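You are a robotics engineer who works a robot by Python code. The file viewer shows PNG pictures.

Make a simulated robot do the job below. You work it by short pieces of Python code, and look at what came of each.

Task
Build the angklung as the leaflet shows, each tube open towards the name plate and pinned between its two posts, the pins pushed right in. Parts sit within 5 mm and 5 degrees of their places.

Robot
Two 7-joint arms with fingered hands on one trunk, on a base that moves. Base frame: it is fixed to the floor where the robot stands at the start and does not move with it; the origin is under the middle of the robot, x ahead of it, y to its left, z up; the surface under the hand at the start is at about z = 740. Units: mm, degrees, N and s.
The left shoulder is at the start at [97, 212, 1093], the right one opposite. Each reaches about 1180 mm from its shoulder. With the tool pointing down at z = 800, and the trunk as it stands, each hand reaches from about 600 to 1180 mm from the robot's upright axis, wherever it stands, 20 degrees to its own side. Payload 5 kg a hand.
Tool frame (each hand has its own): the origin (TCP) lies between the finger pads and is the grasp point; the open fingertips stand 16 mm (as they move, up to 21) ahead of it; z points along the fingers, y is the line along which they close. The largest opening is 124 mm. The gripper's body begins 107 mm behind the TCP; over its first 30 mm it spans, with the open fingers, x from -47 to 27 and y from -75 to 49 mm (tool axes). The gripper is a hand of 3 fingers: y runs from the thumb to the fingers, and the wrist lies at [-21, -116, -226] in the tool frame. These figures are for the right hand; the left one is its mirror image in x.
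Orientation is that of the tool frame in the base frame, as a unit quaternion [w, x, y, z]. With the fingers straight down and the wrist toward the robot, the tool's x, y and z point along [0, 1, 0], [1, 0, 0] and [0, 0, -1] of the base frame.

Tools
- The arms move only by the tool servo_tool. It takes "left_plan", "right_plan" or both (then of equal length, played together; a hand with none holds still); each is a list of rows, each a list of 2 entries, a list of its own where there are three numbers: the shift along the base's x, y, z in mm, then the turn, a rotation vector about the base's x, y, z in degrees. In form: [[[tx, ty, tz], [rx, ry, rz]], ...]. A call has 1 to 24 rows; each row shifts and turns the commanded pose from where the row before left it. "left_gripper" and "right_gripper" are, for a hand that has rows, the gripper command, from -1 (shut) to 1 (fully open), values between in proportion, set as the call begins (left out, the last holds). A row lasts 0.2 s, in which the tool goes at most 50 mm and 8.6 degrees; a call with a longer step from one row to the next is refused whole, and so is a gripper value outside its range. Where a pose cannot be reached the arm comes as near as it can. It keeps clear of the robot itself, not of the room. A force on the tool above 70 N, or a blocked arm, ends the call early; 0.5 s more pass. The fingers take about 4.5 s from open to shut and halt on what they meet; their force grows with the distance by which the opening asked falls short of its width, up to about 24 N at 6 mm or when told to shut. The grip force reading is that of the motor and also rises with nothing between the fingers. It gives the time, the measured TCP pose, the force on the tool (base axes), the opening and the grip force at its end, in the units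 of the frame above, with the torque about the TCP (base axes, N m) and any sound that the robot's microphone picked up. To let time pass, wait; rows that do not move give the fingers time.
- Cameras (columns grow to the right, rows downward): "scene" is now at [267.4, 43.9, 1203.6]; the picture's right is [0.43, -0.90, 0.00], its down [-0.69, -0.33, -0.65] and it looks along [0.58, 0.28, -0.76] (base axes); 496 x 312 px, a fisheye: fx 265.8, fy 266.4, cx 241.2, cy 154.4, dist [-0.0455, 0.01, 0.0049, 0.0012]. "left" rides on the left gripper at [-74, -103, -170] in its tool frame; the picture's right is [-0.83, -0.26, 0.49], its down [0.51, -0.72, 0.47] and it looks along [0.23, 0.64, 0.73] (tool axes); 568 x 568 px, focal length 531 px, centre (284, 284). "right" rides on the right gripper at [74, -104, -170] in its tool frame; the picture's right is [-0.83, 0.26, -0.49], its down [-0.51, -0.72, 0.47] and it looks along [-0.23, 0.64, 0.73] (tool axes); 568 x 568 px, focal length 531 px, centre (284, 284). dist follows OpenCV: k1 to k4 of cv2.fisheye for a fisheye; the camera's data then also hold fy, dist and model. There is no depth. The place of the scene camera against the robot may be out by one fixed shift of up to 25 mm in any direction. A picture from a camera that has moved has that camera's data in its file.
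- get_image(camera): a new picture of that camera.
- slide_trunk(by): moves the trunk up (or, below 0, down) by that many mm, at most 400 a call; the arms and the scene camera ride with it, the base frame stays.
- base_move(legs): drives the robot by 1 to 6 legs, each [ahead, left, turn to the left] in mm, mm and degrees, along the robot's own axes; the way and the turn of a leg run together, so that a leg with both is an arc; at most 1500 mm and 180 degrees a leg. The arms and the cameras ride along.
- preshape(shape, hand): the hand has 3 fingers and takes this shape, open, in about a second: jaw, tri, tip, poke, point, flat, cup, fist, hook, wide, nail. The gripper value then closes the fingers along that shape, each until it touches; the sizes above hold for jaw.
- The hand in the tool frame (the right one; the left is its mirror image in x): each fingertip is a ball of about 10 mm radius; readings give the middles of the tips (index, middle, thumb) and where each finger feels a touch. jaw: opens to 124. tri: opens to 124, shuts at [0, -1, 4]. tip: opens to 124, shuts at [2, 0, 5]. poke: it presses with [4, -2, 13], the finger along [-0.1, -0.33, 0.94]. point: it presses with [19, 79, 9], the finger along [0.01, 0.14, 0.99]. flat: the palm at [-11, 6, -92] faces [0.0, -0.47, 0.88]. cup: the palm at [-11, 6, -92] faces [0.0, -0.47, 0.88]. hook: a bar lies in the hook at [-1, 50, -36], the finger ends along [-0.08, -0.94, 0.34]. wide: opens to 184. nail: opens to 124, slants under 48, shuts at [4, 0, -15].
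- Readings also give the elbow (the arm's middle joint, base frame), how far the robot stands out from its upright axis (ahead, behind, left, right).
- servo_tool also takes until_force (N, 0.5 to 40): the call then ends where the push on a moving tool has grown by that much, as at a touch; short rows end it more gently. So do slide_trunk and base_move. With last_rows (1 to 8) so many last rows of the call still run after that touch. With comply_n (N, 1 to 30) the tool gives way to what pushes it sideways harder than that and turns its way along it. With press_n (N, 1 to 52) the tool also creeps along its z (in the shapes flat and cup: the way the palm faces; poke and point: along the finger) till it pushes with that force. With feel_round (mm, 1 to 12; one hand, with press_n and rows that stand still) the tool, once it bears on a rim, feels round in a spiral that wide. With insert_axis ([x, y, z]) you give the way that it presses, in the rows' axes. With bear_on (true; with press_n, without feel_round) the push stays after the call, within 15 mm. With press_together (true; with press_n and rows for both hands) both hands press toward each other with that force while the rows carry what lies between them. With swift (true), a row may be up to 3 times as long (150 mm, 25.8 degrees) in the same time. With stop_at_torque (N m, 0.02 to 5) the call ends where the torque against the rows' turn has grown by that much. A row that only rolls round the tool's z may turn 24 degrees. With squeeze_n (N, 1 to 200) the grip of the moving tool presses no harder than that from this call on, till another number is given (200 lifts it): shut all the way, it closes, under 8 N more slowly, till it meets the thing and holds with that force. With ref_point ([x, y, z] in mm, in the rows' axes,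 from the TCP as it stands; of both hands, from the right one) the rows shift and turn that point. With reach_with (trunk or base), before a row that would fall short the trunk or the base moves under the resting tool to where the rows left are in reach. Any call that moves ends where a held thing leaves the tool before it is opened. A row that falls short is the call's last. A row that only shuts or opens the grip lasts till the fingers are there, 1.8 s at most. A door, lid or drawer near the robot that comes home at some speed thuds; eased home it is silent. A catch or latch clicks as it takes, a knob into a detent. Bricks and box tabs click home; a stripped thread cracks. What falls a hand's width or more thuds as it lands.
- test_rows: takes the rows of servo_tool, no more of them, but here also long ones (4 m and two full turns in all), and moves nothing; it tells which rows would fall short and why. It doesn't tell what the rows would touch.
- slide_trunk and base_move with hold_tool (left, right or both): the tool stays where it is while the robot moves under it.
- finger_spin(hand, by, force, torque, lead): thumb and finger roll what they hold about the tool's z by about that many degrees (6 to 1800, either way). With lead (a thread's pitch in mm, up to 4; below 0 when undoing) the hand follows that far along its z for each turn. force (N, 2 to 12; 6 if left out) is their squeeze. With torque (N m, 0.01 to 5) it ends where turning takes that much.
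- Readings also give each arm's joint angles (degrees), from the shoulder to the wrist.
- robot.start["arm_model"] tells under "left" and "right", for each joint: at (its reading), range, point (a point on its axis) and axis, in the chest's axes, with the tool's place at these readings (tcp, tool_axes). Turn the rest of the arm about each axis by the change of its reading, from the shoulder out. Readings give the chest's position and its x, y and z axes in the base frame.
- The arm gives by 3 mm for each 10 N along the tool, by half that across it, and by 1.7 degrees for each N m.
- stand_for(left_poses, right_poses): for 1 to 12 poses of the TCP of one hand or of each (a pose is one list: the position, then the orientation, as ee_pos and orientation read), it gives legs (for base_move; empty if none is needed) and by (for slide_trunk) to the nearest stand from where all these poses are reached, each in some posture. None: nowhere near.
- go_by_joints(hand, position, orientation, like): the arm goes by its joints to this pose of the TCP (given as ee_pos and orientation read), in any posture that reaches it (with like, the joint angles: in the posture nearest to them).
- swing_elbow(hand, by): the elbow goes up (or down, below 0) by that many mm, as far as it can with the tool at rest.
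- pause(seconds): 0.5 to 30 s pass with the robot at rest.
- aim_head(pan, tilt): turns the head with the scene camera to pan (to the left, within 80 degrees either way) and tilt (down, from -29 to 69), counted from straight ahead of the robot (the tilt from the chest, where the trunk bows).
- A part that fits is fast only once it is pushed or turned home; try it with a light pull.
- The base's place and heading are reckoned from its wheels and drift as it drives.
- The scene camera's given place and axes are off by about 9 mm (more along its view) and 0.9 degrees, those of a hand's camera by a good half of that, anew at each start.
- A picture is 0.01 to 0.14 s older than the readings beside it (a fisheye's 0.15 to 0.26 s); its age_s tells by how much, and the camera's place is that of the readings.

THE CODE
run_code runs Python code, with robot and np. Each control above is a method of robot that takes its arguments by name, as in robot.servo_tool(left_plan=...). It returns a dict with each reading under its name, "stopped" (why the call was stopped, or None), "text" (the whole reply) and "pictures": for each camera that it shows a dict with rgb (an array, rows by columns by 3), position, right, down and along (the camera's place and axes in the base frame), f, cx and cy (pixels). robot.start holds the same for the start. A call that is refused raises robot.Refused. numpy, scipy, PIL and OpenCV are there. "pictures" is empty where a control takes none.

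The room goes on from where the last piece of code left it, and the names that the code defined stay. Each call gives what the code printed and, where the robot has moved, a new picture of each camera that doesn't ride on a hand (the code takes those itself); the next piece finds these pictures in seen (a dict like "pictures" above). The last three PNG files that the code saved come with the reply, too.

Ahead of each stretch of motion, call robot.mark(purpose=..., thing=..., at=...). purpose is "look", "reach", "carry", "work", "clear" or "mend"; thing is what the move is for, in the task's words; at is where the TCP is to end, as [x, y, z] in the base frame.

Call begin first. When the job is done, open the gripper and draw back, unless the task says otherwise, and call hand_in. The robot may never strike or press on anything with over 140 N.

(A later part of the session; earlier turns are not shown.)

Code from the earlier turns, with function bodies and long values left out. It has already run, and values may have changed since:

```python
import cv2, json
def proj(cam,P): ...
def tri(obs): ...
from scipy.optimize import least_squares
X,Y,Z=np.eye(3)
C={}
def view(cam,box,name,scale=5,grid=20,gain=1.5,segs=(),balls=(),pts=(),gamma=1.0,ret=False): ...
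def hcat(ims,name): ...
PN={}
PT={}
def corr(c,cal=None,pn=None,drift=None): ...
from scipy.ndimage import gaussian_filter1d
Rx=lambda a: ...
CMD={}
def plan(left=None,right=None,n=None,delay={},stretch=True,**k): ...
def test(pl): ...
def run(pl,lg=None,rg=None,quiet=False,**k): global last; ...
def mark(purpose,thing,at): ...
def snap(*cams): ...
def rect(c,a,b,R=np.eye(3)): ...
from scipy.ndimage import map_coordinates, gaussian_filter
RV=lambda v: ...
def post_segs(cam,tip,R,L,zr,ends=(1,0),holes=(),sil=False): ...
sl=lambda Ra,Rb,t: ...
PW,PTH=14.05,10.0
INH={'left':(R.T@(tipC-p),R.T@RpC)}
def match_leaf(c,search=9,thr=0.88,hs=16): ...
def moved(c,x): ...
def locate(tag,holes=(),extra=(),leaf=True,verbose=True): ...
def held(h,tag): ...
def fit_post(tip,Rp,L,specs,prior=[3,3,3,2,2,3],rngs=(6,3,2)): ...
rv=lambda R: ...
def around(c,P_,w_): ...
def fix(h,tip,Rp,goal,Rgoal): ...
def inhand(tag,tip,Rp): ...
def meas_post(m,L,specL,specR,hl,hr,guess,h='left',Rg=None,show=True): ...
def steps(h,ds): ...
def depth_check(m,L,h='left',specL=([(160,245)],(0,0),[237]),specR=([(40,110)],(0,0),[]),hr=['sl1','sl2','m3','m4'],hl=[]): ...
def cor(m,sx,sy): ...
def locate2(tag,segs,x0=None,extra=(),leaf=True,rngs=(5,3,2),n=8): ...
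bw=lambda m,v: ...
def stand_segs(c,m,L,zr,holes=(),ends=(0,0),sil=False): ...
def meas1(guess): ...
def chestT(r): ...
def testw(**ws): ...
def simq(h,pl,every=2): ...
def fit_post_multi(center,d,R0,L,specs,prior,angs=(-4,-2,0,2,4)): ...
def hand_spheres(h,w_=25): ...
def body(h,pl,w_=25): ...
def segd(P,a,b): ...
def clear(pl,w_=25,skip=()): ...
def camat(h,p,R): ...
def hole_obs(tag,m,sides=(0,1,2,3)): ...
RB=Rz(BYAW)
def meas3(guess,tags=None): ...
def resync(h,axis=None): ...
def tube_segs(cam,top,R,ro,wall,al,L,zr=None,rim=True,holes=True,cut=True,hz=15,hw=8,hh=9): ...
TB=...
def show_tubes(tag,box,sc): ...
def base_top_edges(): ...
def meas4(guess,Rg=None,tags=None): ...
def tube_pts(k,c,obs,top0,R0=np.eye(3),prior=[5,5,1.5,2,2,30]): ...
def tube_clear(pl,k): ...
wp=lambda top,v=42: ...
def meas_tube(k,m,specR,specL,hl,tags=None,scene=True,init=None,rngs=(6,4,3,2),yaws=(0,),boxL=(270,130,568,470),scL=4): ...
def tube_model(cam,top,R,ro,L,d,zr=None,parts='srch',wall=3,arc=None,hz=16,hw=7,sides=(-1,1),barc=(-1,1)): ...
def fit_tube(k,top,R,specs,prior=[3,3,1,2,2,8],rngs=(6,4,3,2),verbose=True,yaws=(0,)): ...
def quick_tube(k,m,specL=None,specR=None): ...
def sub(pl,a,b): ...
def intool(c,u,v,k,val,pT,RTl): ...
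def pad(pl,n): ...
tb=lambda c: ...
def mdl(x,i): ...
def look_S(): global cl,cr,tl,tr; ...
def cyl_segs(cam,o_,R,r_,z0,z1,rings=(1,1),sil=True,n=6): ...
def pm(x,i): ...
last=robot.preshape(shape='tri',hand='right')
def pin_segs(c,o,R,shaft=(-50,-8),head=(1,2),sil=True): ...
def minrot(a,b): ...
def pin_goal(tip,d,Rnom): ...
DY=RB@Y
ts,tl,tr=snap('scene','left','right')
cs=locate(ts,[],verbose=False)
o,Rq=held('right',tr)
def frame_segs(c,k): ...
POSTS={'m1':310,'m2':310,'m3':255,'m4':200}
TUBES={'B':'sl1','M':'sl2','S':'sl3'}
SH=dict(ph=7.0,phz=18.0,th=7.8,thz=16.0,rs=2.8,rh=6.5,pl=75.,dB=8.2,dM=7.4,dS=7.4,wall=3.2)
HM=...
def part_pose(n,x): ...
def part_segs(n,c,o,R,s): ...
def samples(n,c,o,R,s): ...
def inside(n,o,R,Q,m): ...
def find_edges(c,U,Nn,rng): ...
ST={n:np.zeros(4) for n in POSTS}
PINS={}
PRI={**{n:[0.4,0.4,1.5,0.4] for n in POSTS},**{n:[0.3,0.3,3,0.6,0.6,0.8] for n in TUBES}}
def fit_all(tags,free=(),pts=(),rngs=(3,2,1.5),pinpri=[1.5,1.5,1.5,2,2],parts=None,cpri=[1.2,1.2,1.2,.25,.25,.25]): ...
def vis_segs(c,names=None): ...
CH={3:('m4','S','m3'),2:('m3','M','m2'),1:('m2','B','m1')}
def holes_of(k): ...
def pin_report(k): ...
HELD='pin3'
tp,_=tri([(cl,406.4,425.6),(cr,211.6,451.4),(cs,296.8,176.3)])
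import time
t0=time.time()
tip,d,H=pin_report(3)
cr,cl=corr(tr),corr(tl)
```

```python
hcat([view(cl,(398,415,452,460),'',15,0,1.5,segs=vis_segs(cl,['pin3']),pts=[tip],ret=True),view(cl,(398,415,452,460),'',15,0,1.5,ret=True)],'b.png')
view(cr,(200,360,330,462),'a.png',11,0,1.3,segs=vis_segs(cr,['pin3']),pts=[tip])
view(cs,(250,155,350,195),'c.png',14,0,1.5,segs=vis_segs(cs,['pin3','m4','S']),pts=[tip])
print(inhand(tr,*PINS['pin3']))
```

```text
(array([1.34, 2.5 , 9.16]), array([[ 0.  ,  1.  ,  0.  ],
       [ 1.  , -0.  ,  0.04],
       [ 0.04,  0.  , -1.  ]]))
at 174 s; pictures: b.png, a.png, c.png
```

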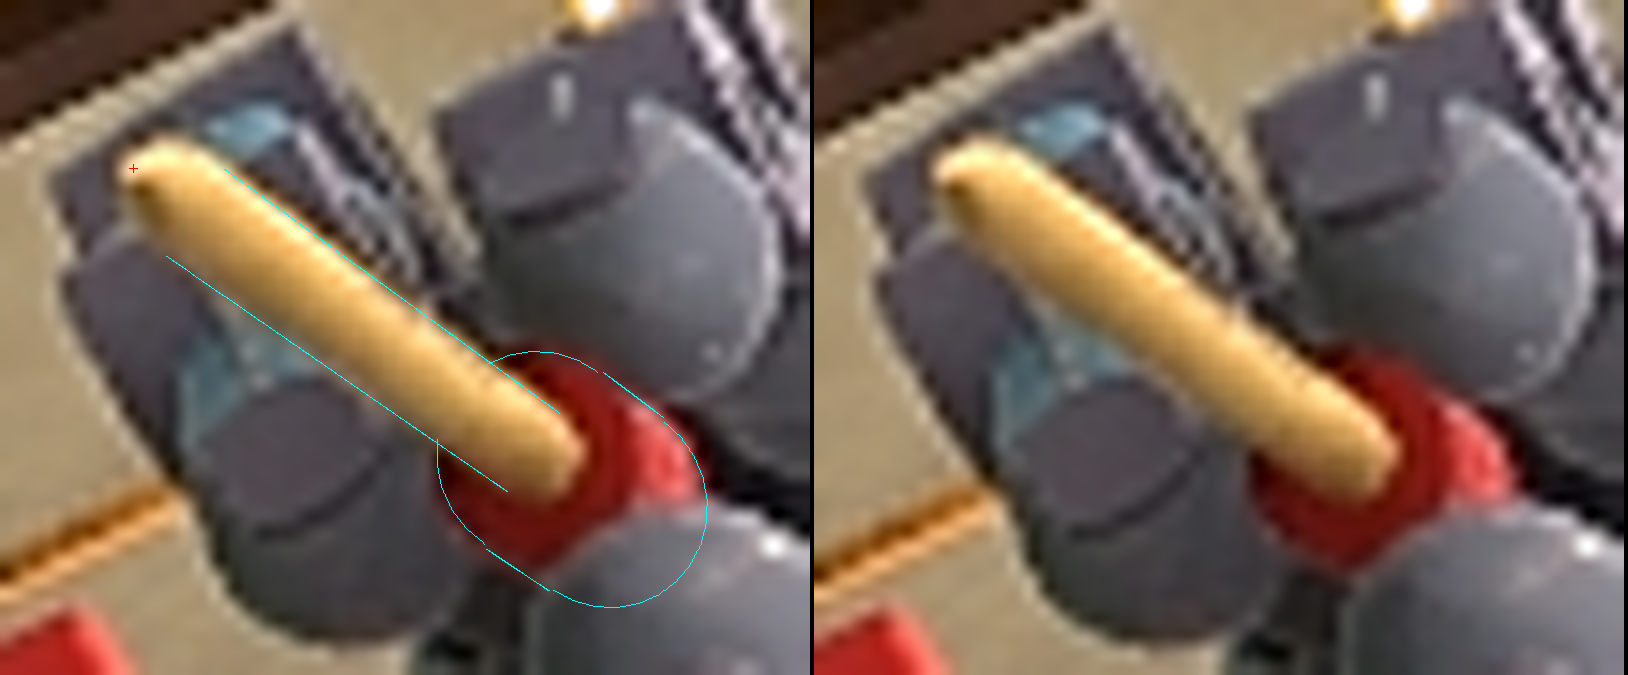

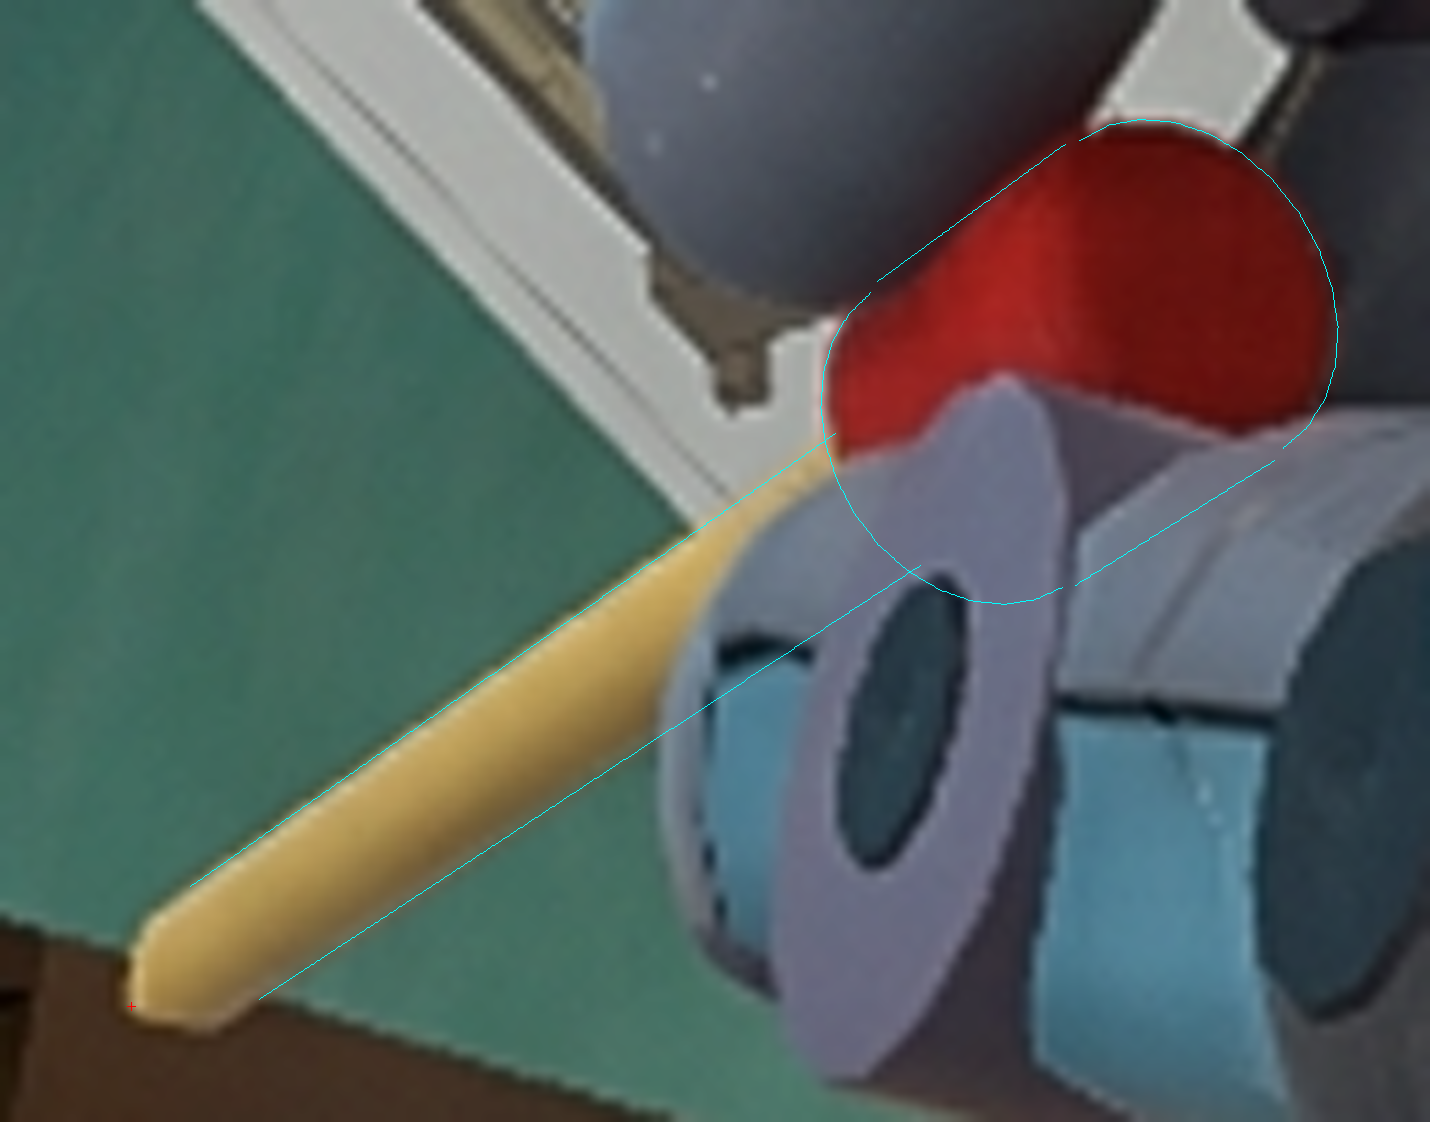

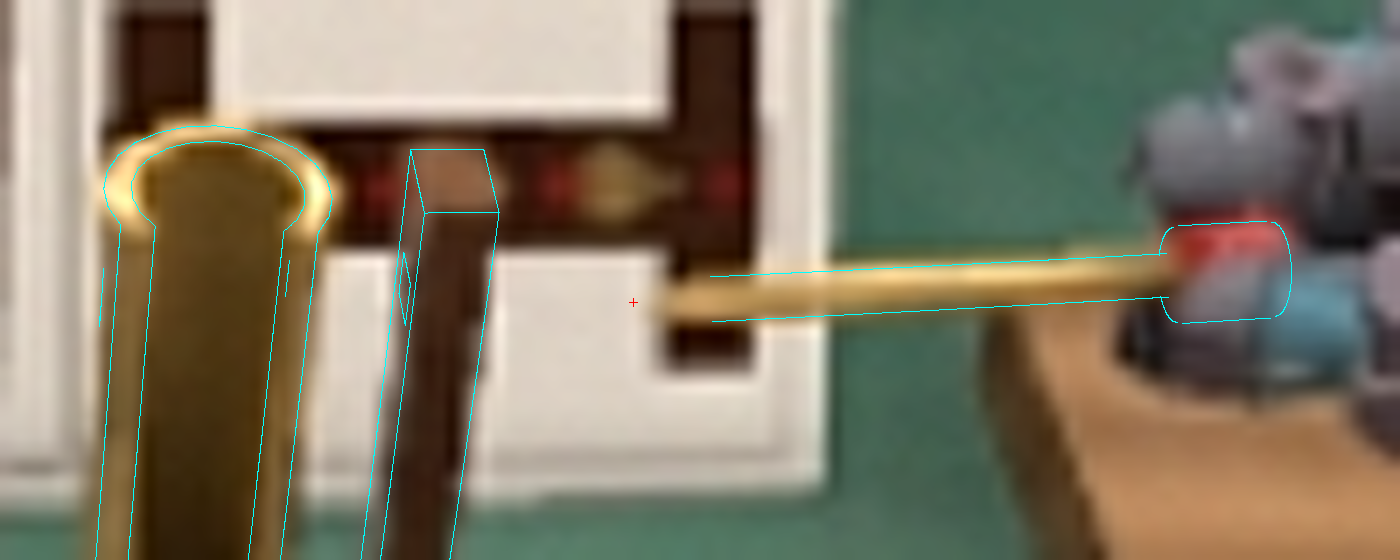

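```python
SH['pl']=78.; SH['rs']=3.0; PL=78.
INH['right']=inhand(tr,*PINS['pin3'])
def line_of(k):
    H=holes_of(k); a=H[0]+[0,5,0]; b=H[3]+[0,2,0]; d=(b-a)/np.linalg.norm(b-a); return a-d*5,d
def aim(k,depth,off=(0,0,0)):
    o,R=PINS['pin%d'%k]; d=-R@Z; tip=o+d*SH['pl']; a,dl=line_of(k)
    return fix('right',tip,np.eye(3),a+dl*depth+off,minrot(d,dl))
def measure(k,pinpri=[0.8,0.8,0.8,1.2,1.2],rngs=(3,2,1.5),show=True,init=None):
    global tl,tr,cl,cr
    pl_,pr_=PN[tl].copy(),PN[tr].copy()
    tl,tr=snap('left','right'); PN[tl]=pl_; PN[tr]=pr_
    n='pin%d'%k
    if HELD==n: PINS[n]=init or held('right',tr)
    fit_all([tr,tl],pinpri=pinpri,rngs=rngs); cr,cl=corr(tr),corr(tl)
    if HELD==n:
        old=INH['right']; INH['right']=inhand(tr,*PINS[n]); print('in hand',INH['right'][0],np.degrees(INH['right'][1][:2,2]),'was',old[0],np.degrees(old[1][:2,2]))
    tip,d,H=pin_report(k); print({m:ST[m] for m in CH[k]})
    if show:
        u=proj(cr,H[0]); bx=(min(u[0]-70,170),350,330,max(u[1]+50,490))
        hcat([view(cr,bx,'',4.5,0,1.7,segs=vis_segs(cr,[n,*CH[k]]),pts=[tip],ret=True),view(cr,bx,'',4.5,0,1.7,ret=True)],'a.png')
        bx=around(cl,H[0],50)
        hcat([view(cl,bx,'',8,0,1.7,segs=vis_segs(cl,[n,*CH[k]]),pts=[tip],ret=True),view(cl,bx,'',8,0,1.7,ret=True)],'b.png')
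    return tip,d,H
g=aim(3,-4)
mark('work','pin',g[0]+82*DY)
run(pad(plan(right=[g+(7,)]),1))
tip,d,H=measure(3)
```

```text
t 175.1 stopped: None
  right pos [ 421.54 -125.31  938.  ] err [ 0.12  0.97 -0.75] rot err [0.22 0.25 0.05] F [0.37 0.21 0.2 ] M [ 0.03  0.   -0.01] w 3.6 gf 9.0
    q [70.0, 71.9, -47.6, 119.4, 141.7, -10.3, 27.2] elbow [ -55. -614.  968.] tips [[11.7, 11.9, 5.4], [-11.4, 10.6, 3.8], [1.2, -11.2, 3.8]]
  | right_touch: [[6.3, 7.1, 5.3], [-5.1, 7.6, 3.7], [1.1, -2.6, 3.7]]
  | right joints allow a turn about the tool's z of: [160.0, -210.0]
['l_65', 'r_65']
med 0.37 {'r_65': array([ 0.59, -1.14, -0.58, -0.15,  0.18,  0.22]), 'l_65': array([ 1.41, -0.1 ,  1.3 , -0.03,  0.09,  0.06])}
in hand [0.95 2.67 9.98] [0.32 1.12] was [1.34 2.5  9.16] [0.1  2.51]
tip [425.07 -38.22 938.4 ] dir deg (X,Z) [ 0.78 -0.19] tip depth -2.9447829586208476 head gap 80.93008315041872
  hole [424.65 -35.27 939.96] pin axis - hole [ 0.46 -1.57]
  hole [423.55 -11.9  940.3 ] pin axis - hole [ 1.87 -1.99]
  hole [424.63  14.78 940.41] pin axis - hole [ 1.16 -2.2 ]
  hole [424.22  30.72 939.84] pin axis - hole [ 1.79 -1.67]
{'m4': array([-0.22,  0.09,  0.26, -0.51]), 'S': array([ 0.25,  0.03, -2.63,  1.43, -0.14,  0.01]), 'm3': array([-0.24,  0.06,  0.3 , -0.63])}
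at 175 s; pictures: scene, a.png, b.png
```

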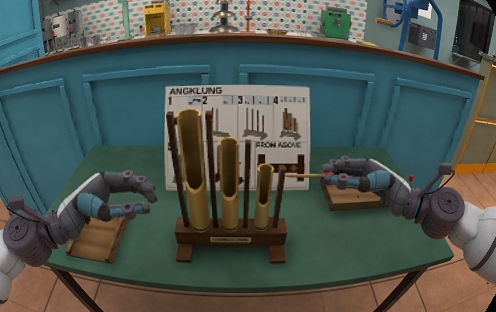

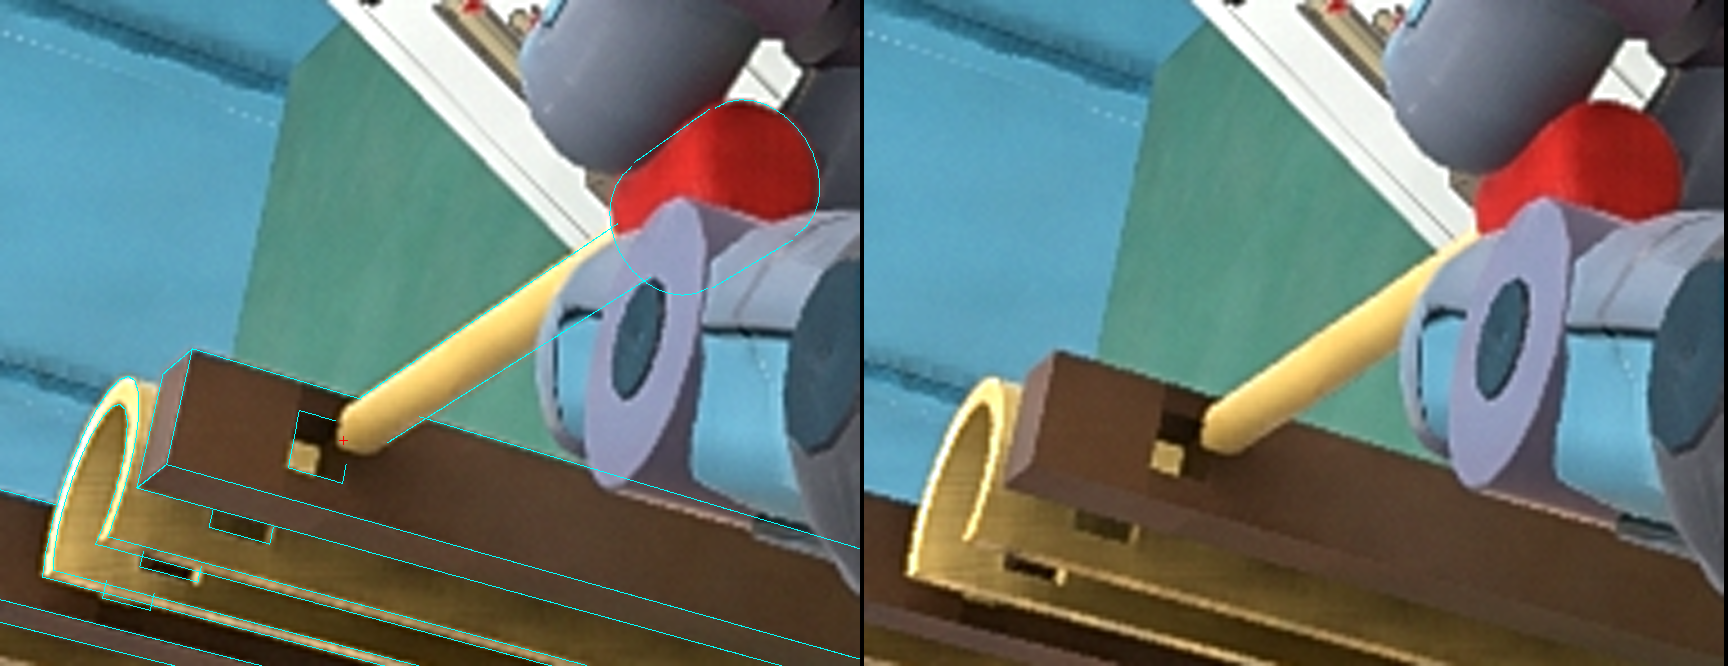

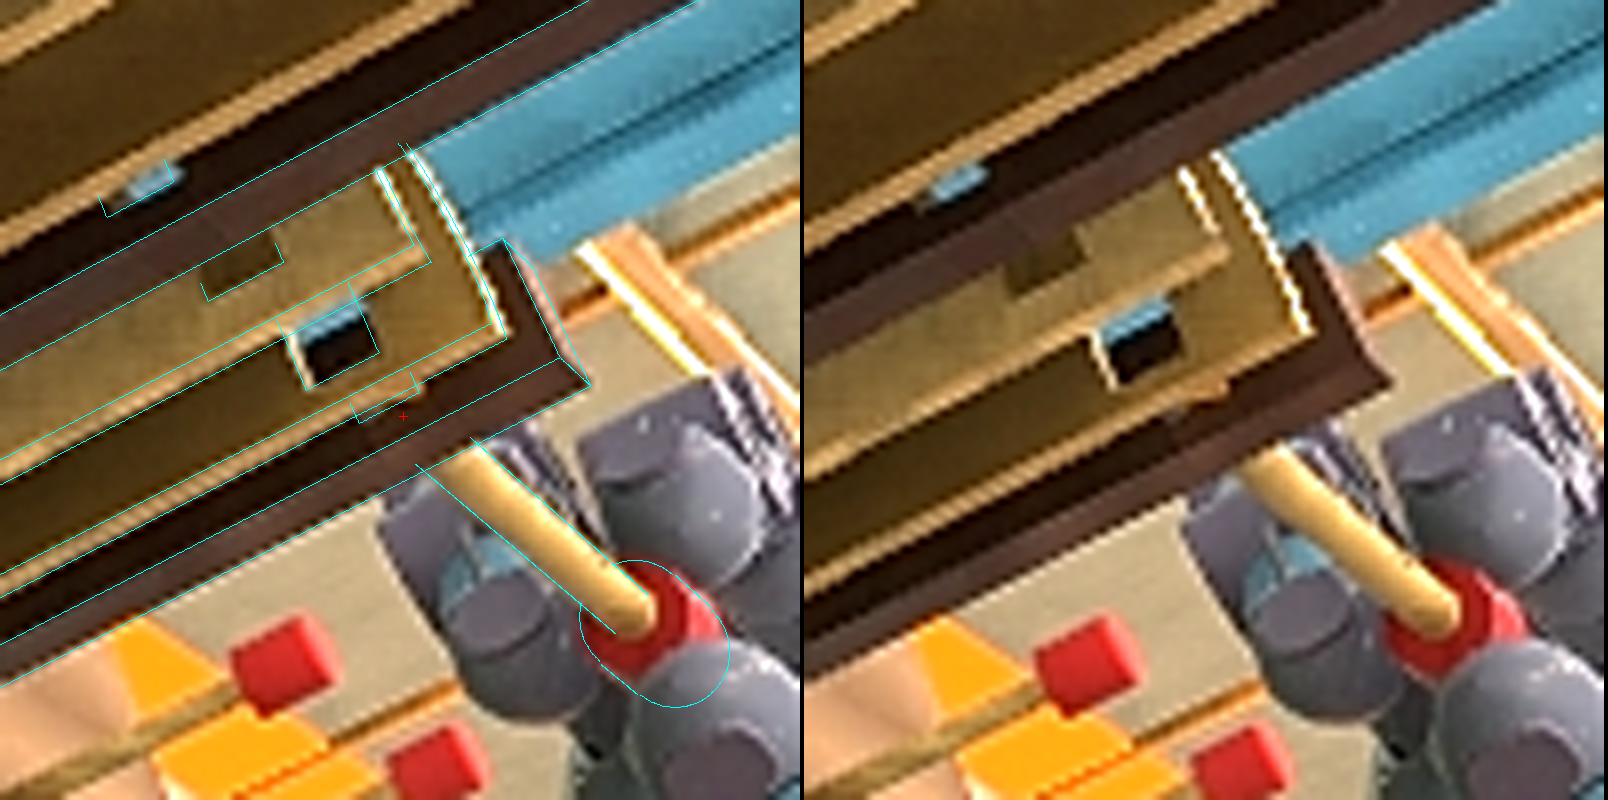

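```python
def tip_px(c,n):
    o,R=PINS[n]; u0=proj(c,o+R@[0,0,-55]); u1=proj(c,o+R@[0,0,-78]); dd=(u1-u0)/np.linalg.norm(u1-u0)
    e,g=find_edges(c,np.array([u1+dd*1.0]),np.array([dd]),5); return e[0],dd
e1,dd=tip_px(cr,'pin3'); print(e1,dd)
e0,_=find_edges(corr('r_64'),np.array([[211.6,451.4]]),np.array([dd]),4); print(e0)
hcat([view(C['r_64'],(200,400,280,462),'',10,10,1.3,ret=True),view(C['r_65'],(200,400,280,462),'',10,10,1.3,ret=True)],'a.png')
fit_all([tr,tl],pinpri=[0.8,0.8,0.8,1.2,1.2],pts=[(0,'pin3',1,e1-dd*1.4,0.08)]); cr,cl=corr(tr),corr(tl)
ih=inhand(tr,*PINS['pin3']); print(ih[0],np.degrees(ih[1][:2,2])); tip,d,H=pin_report(3)
bx=around(cl,H[0]-30*DY,32)
hcat([view(cl,bx,'',12,0,1.7,segs=vis_segs(cl,['pin3',*CH[3]]),pts=[tip],ret=True),view(cl,bx,'',12,0,1.7,ret=True)],'b.png')
```

```text
[213.72 448.  ] [-0.84  0.55]
[[211.63 451.38]]
med 0.36 {'r_65': array([ 0.14, -0.58, -1.41, -0.09,  0.13,  0.14]), 'l_65': array([ 0.5 ,  0.02,  0.63, -0.05, -0.  ,  0.1 ])}
[1.21 2.32 9.39] [0.4  0.99]
tip [424.9  -38.3  938.09] dir deg (X,Z) [ 0.98 -0.24] tip depth -2.7631693860216986 head gap 80.74270503624412
  hole [424.39 -35.54 939.7 ] pin axis - hole [ 0.57 -1.62]
  hole [423.37 -12.3  940.06] pin axis - hole [ 1.98 -2.08]
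  hole [424.41  14.38 940.19] pin axis - hole [ 1.39 -2.32]
  hole [424.04  30.28 939.53] pin axis - hole [ 2.03 -1.72]
at 175 s; pictures: a.png, b.png
```

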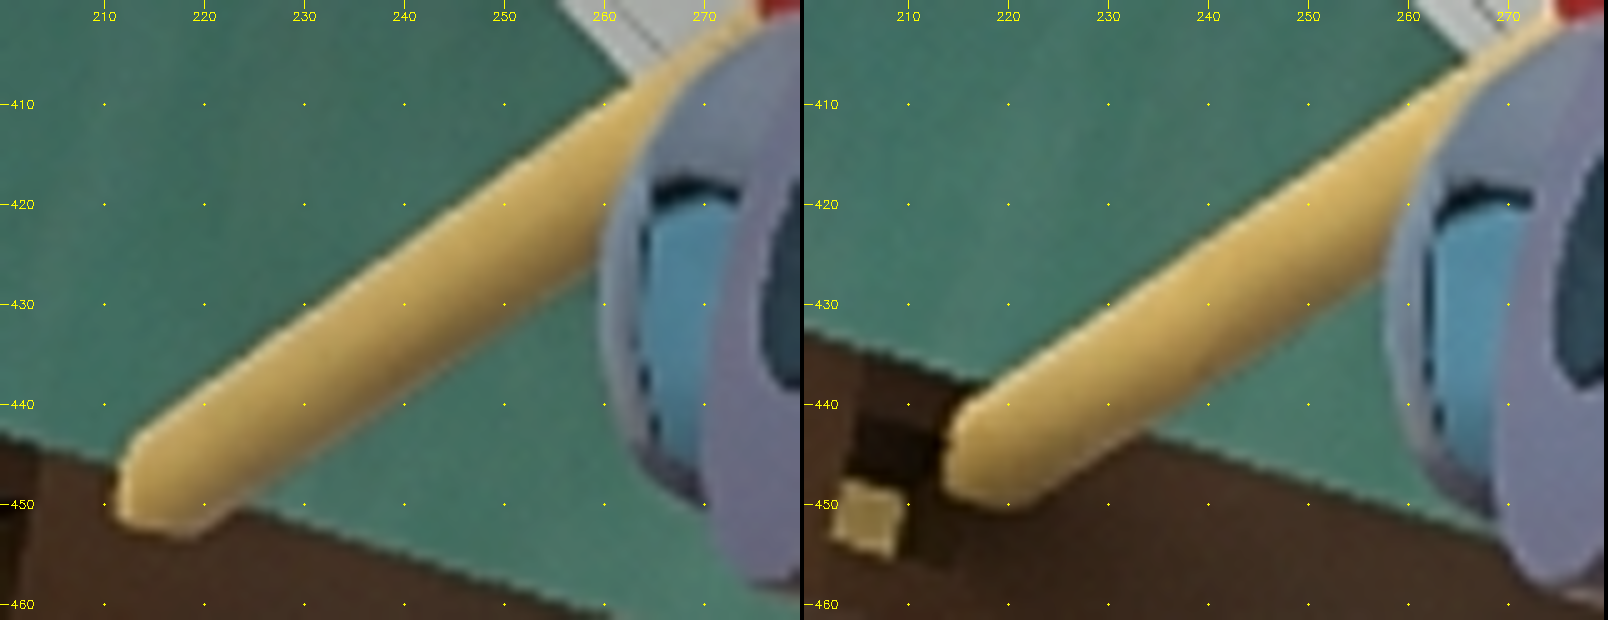

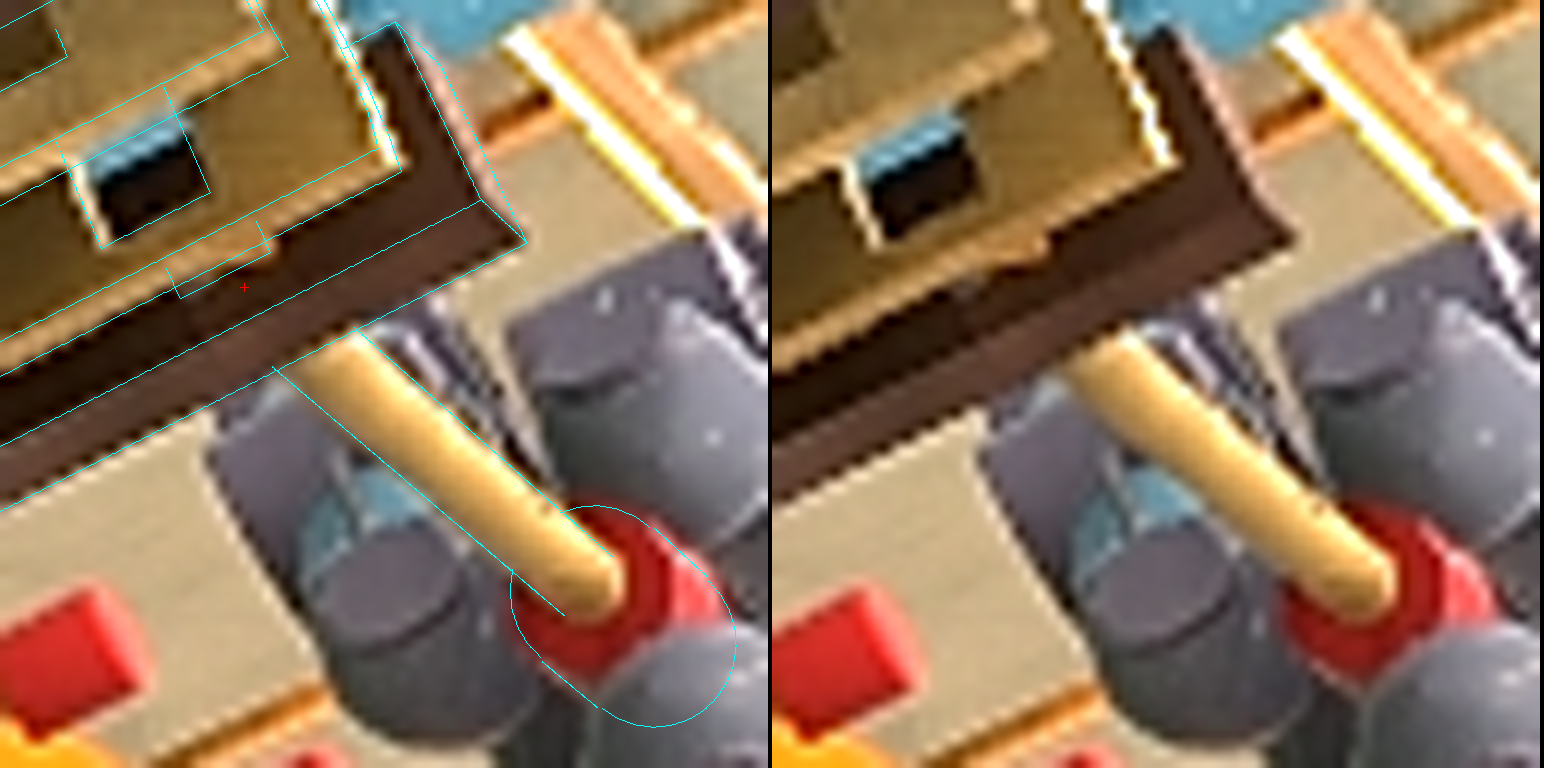

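```python
INH['right']=ih
def feed(k,depths,off=(0,0,0),fr=(0.6,1)):
    p,R=CMD['right']; o,Rp_=PINS['pin%d'%k]; a,dl=line_of(k); d0=(o-Rp_@Z*SH['pl']-a)@dl
    g=aim(k,d0,off); ps=[p];Rs=[R]
    for i,dp in enumerate(depths):
        f=fr[i] if i<len(fr) else 1
        ps.append(p+f*(g[0]-p)+dl*(dp-d0)); Rs.append(sl(R,g[1],f))
    return {'right':(np.array(ps),np.array(Rs))}
run(feed(3,[-2.5,-1.8,-0.6,1,3,5.5,9,13,17,20,22.5,25,28,32,36,38]),until_force=2)
if last['stopped']: print(last['text']); resync('right',DY)
tip,d,H=measure(3)
```

```text
t 178.6 stopped: None
  right pos [422.34 -85.78 940.4 ] err [-0.37 -0.21  0.25] rot err [ 0.12  0.27 -0.18] F [ 0.36 -0.2  -0.7 ] M [-0.01 -0.01  0.04] w 3.2 gf 9.3
    q [80.5, 70.1, -59.1, 120.5, 135.2, -6.3, 34.4] elbow [ -28. -605.  979.] tips [[12.8, 12.4, 6.0], [-12.0, 10.1, 4.6], [1.4, -11.5, 2.7]]
  | right_touch: [[6.6, 7.7, 5.0], [-4.9, 6.3, 5.3], [1.2, -2.3, 3.8]]
  | right joints allow a turn about the tool's z of: [160.0, -210.0]
['l_66', 'r_66']
med 0.41 {'r_66': array([-0.51, -0.64, -0.01, -0.07,  0.1 ,  0.15]), 'l_66': array([ 0.64,  0.96,  2.21,  0.11,  0.08, -0.  ])}
in hand [1.57 1.95 9.13] [0.19 1.96] was [1.21 2.32 9.39] [0.4  0.99]
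tip [423.13   1.25 940.44] dir deg (X,Z) [-1.01  0.09] tip depth 37.786038868951245 head gap 40.208076656054466
  hole [424.09 -36.53 939.42] pin axis - hole [-0.3   0.96]
  hole [423.04 -12.61 940.64] pin axis - hole [ 0.33 -0.23]
  hole [424.35  14.06 940.66] pin axis - hole [-1.45 -0.2 ]
  hole [423.98  30.06 939.94] pin axis - hole [-1.36  0.54]
{'m4': array([ 0.22, -0.1 , -0.05, -1.  ]), 'S': array([ 0.03, -0.26, -3.13,  1.72,  0.16, -1.28]), 'm3': array([-0.01, -0.02,  0.35, -0.5 ])}
at 179 s; pictures: scene, a.png, b.png
```

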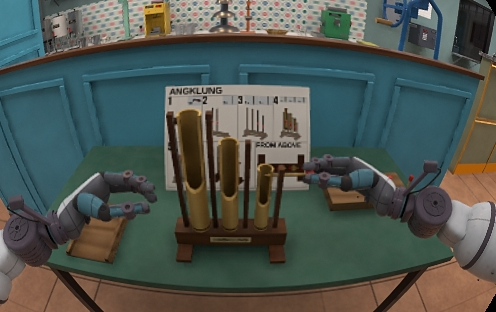

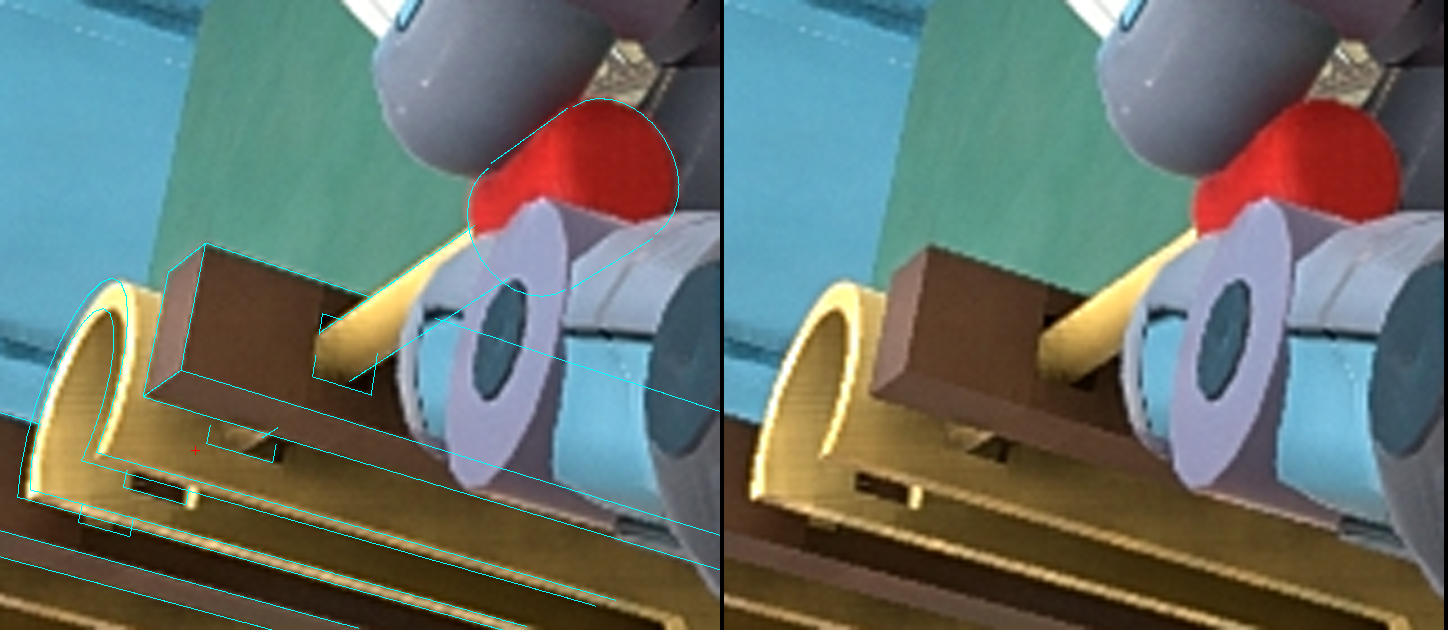

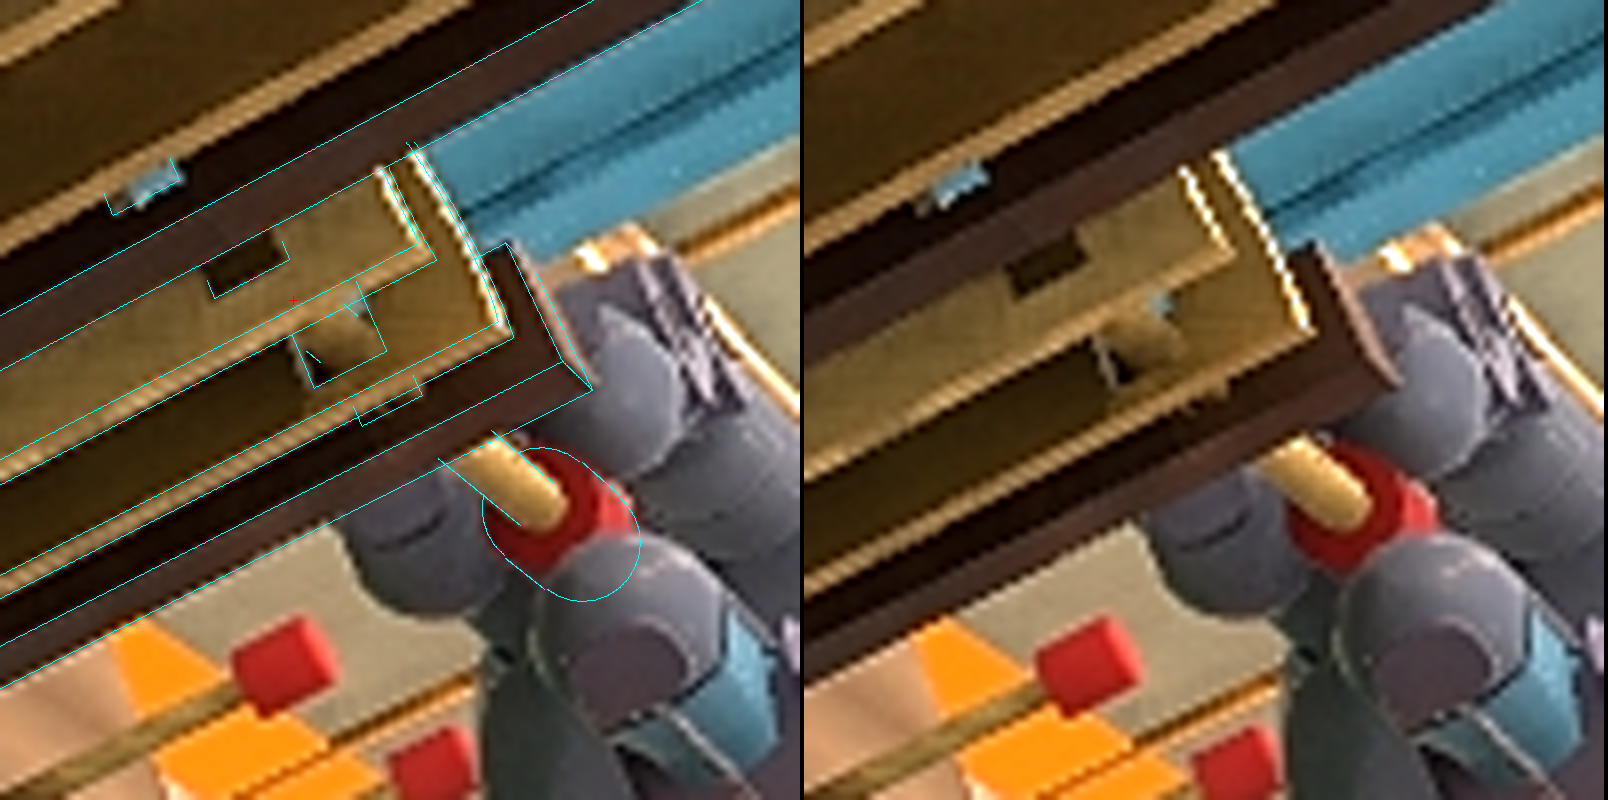

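```python
def feed(k,depths,off=(0,0,0),fr=(0.6,1),gain=1.0):
    p,R=CMD['right']; o,Rp_=PINS['pin%d'%k]; a,dl=line_of(k); d0=(o-Rp_@Z*SH['pl']-a)@dl
    g=aim(k,d0,off); ps=[p];Rs=[R]
    for i,dp in enumerate(depths):
        f=(fr[i] if i<len(fr) else 1)*gain
        ps.append(p+f*(g[0]-p)+dl*(dp-d0)); Rs.append(sl(R,g[1],f))
    return {'right':(np.array(ps),np.array(Rs))}
run(feed(3,[40,43,46,48.5,51,54,57.5,61,63.5,65.5,67,68.5,70,71.5,73],gain=0.7),until_force=2)
if last['stopped']: print(last['text']); resync('right',DY)
tip,d,H=measure(3)
ts,=snap('scene'); cs=locate(ts,[],verbose=False)
view(cs,(230,150,320,195),'c.png',14,0,1.5,segs=vis_segs(cs,['pin3','m4']))
```

```text
t 182.0 stopped: None
  right pos [422.59 -51.19 940.  ] err [ 0.27 -0.85  0.49] rot err [ 0.38  0.18 -0.06] F [ 0.77 -0.21 -1.1 ] M [0.01 0.02 0.  ] w 3.2 gf 9.0
    q [92.3, 68.4, -73.3, 121.9, 133.1, 0.6, 37.9] elbow [   2. -599.  995.] tips [[12.8, 12.4, 6.0], [-12.0, 10.1, 4.6], [1.4, -11.5, 2.7]]
  | right_touch: [[7.3, 9.5, 3.9], [-5.0, 6.8, 5.1], [0.8, -3.0, 4.2]]
  | right joints allow a turn about the tool's z of: [0.0, 0.0]
['l_67', 'r_67']
med 0.37 {'r_67': array([-0.33, -0.65,  0.24, -0.18,  0.16,  0.14]), 'l_67': array([0.45, 0.62, 1.19, 0.02, 0.01, 0.05])}
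in hand [1.32 1.19 9.26] [1.22 6.32] was [1.57 1.95 9.13] [0.19 1.96]
tip [417.28  36.   940.75] dir deg (X,Z) [-5.    0.39] tip depth 73.81376816617 head gap 3.922857488867192
  hole [426.17 -37.77 938.72] pin axis - hole [-2.42  1.52]
  hole [423.82 -10.77 940.37] pin axis - hole [-2.44  0.05]
  hole [424.81  15.91 940.43] pin axis - hole [-5.77  0.18]
  hole [423.99  29.82 939.69] pin axis - hole [-6.17  1.02]
{'m4': array([ 0.65,  0.64, -0.38, -1.65]), 'S': array([ 0.12,  0.21, -2.44,  1.47, -0.39,  0.8 ]), 'm3': array([ 0.08, -0.01,  0.1 , -0.75])}
['s_68']
at 182 s; pictures: scene, a.png, b.png, c.png
```

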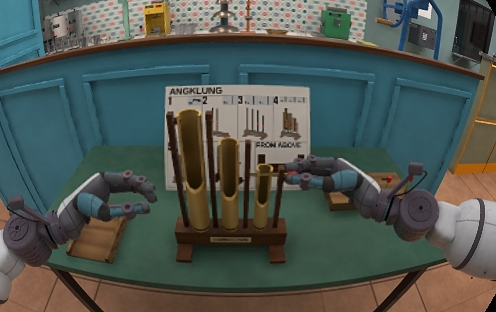

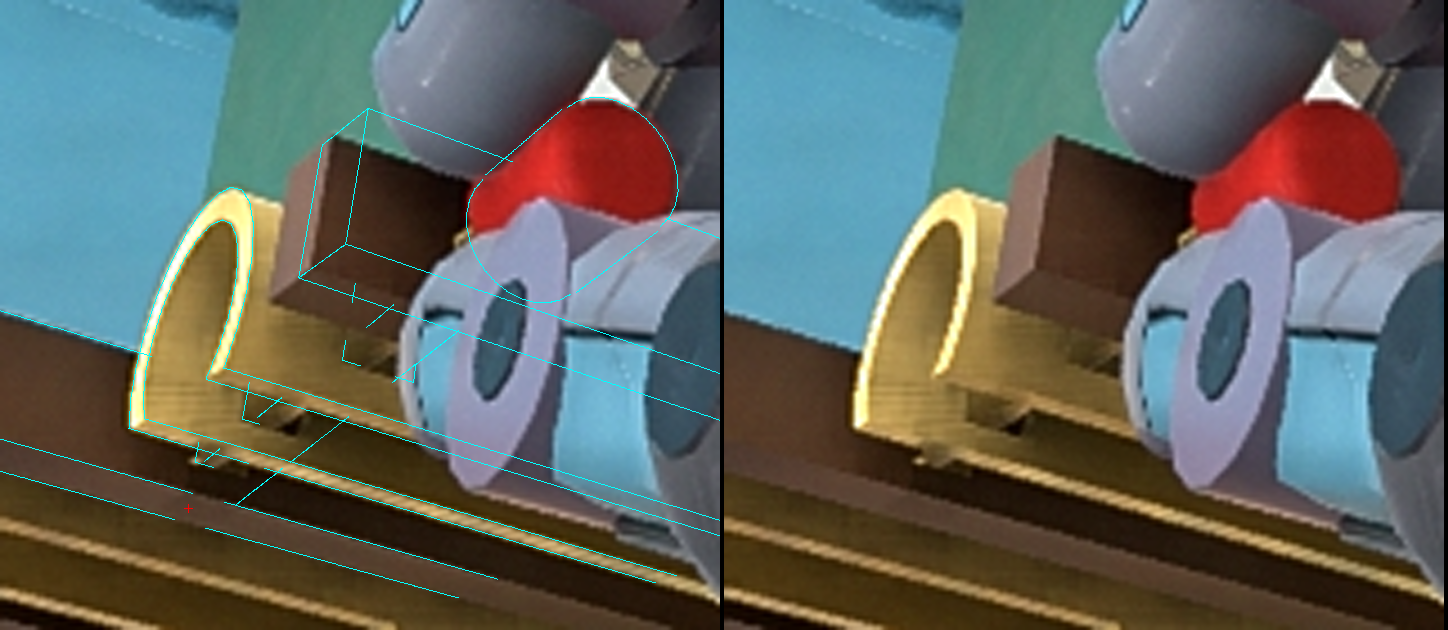

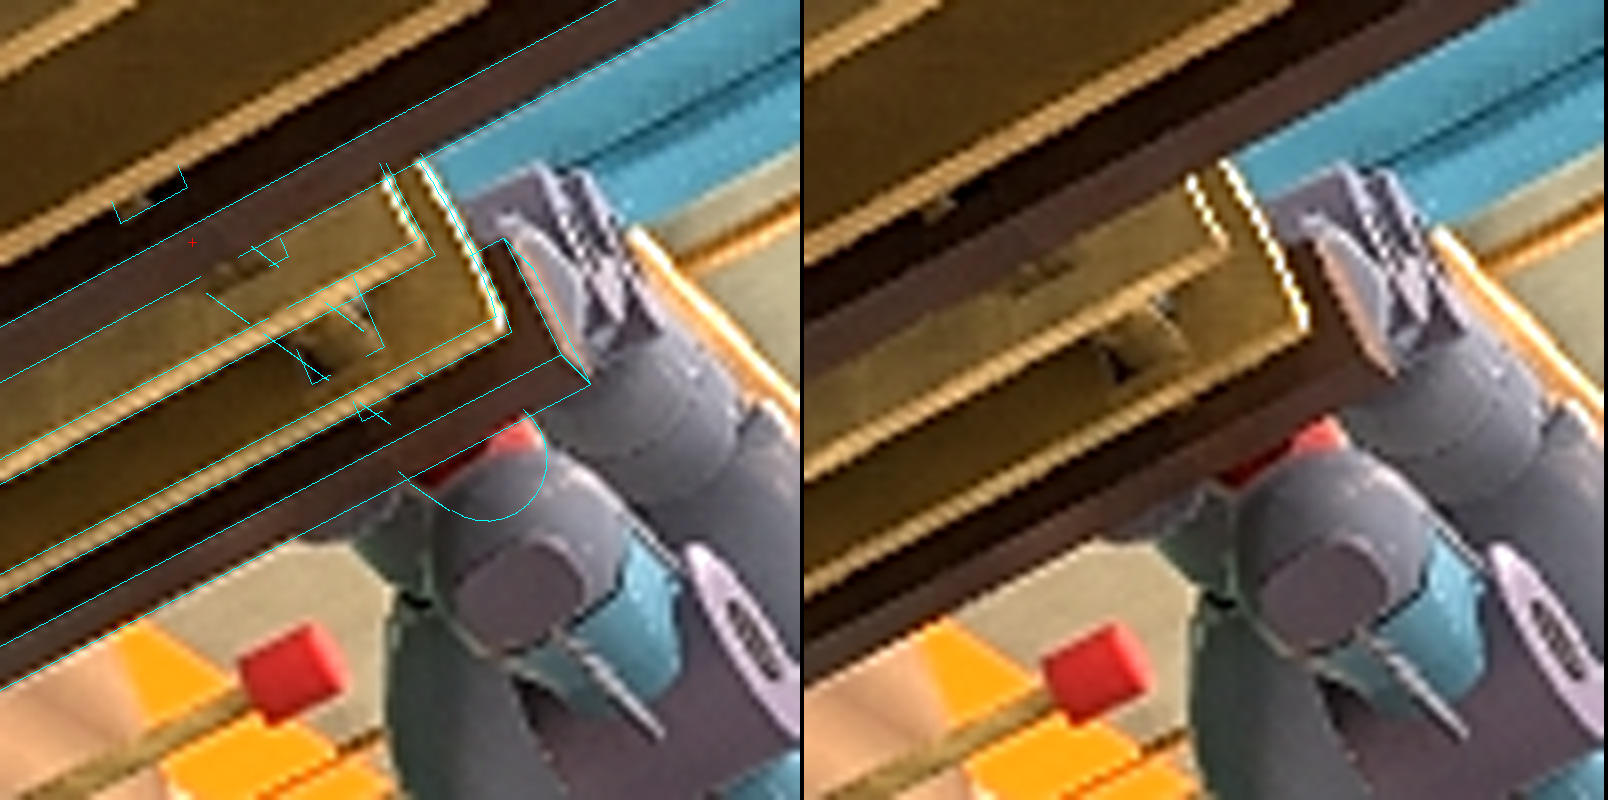

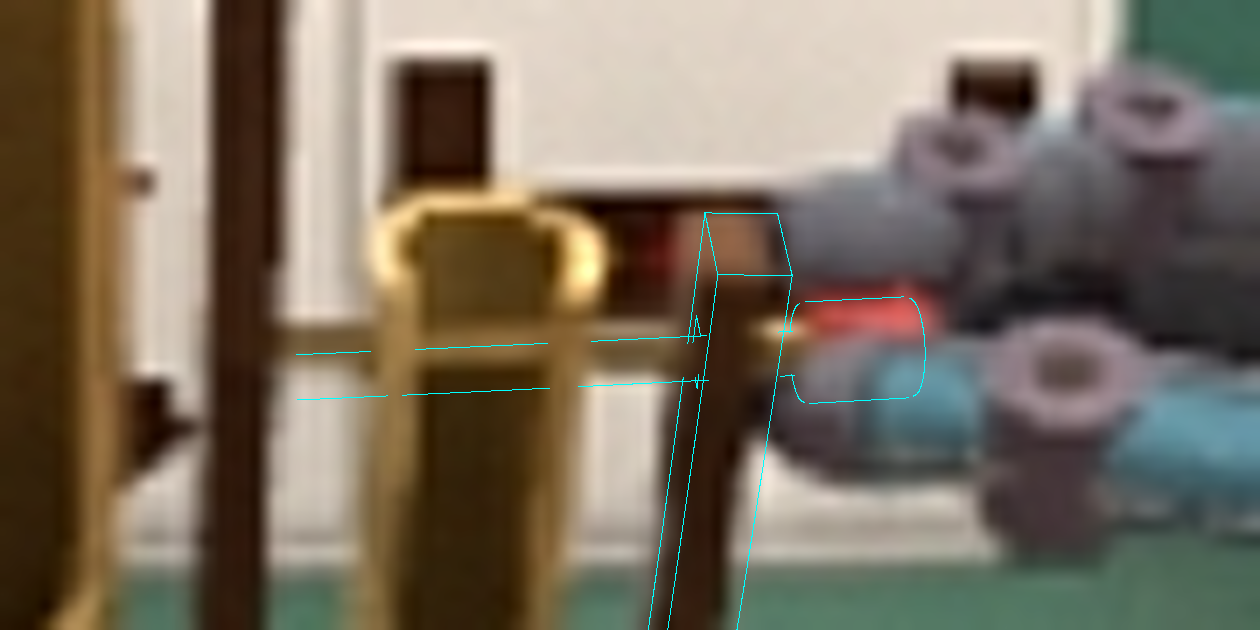

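```python
INH['right']=(np.array([1.45,2.1,9.3]),ih[1])
o,Rq=held('right',tr); PINS['pin3']=(o,minrot(-Rq@Z,DY)@Rq)
ST['m4']=np.array([-0.5,-0.2,0,-0.6])
fit_all([tr,tl],pinpri=[0.5,0.5,0.5,0.15,0.15],rngs=(3,2,1.5)); cr,cl=corr(tr),corr(tl)
tip,d,H=pin_report(3); print({m:ST[m] for m in CH[3]}, inhand(tr,*PINS['pin3'])[0])
bx=(130,350,330,490)
hcat([view(cr,bx,'',4.5,0,2.0,segs=vis_segs(cr,['pin3',*CH[3]]),pts=[tip],ret=True),view(cl,around(cl,H[1],40),'',8,0,2.2,segs=vis_segs(cl,['pin3',*CH[3]]),pts=[tip],ret=True)],'a.png')
view(cs,(230,150,320,195),'c.png',14,0,1.5,segs=vis_segs(cs,['pin3','m4','m3']))
```

```text
med 0.34 {'r_67': array([-0.78, -0.7 , -0.33, -0.12,  0.12,  0.1 ]), 'l_67': array([ 0.34,  0.26,  0.43, -0.05, -0.04,  0.09])}
tip [423.47  35.03 940.51] dir deg (X,Z) [-0.32  0.01] tip depth 68.81397534961964 head gap 9.186023952020037
  hole [424.73 -33.78 939.79] pin axis - hole [-0.87  0.72]
  hole [423.7 -10.4 940. ] pin axis - hole [0.03 0.51]
  hole [424.7   16.28 940.11] pin axis - hole [-1.13  0.41]
  hole [423.91  30.08 939.45] pin axis - hole [-0.41  1.06]
{'m4': array([-0.75,  0.13, -0.19, -0.71]), 'S': array([ 0.23,  0.18, -2.48,  1.13, -0.41,  1.45]), 'm3': array([-0.01, -0.04,  0.03, -0.99])} [1.94 1.18 8.02]
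at 182 s; pictures: a.png, c.png
```

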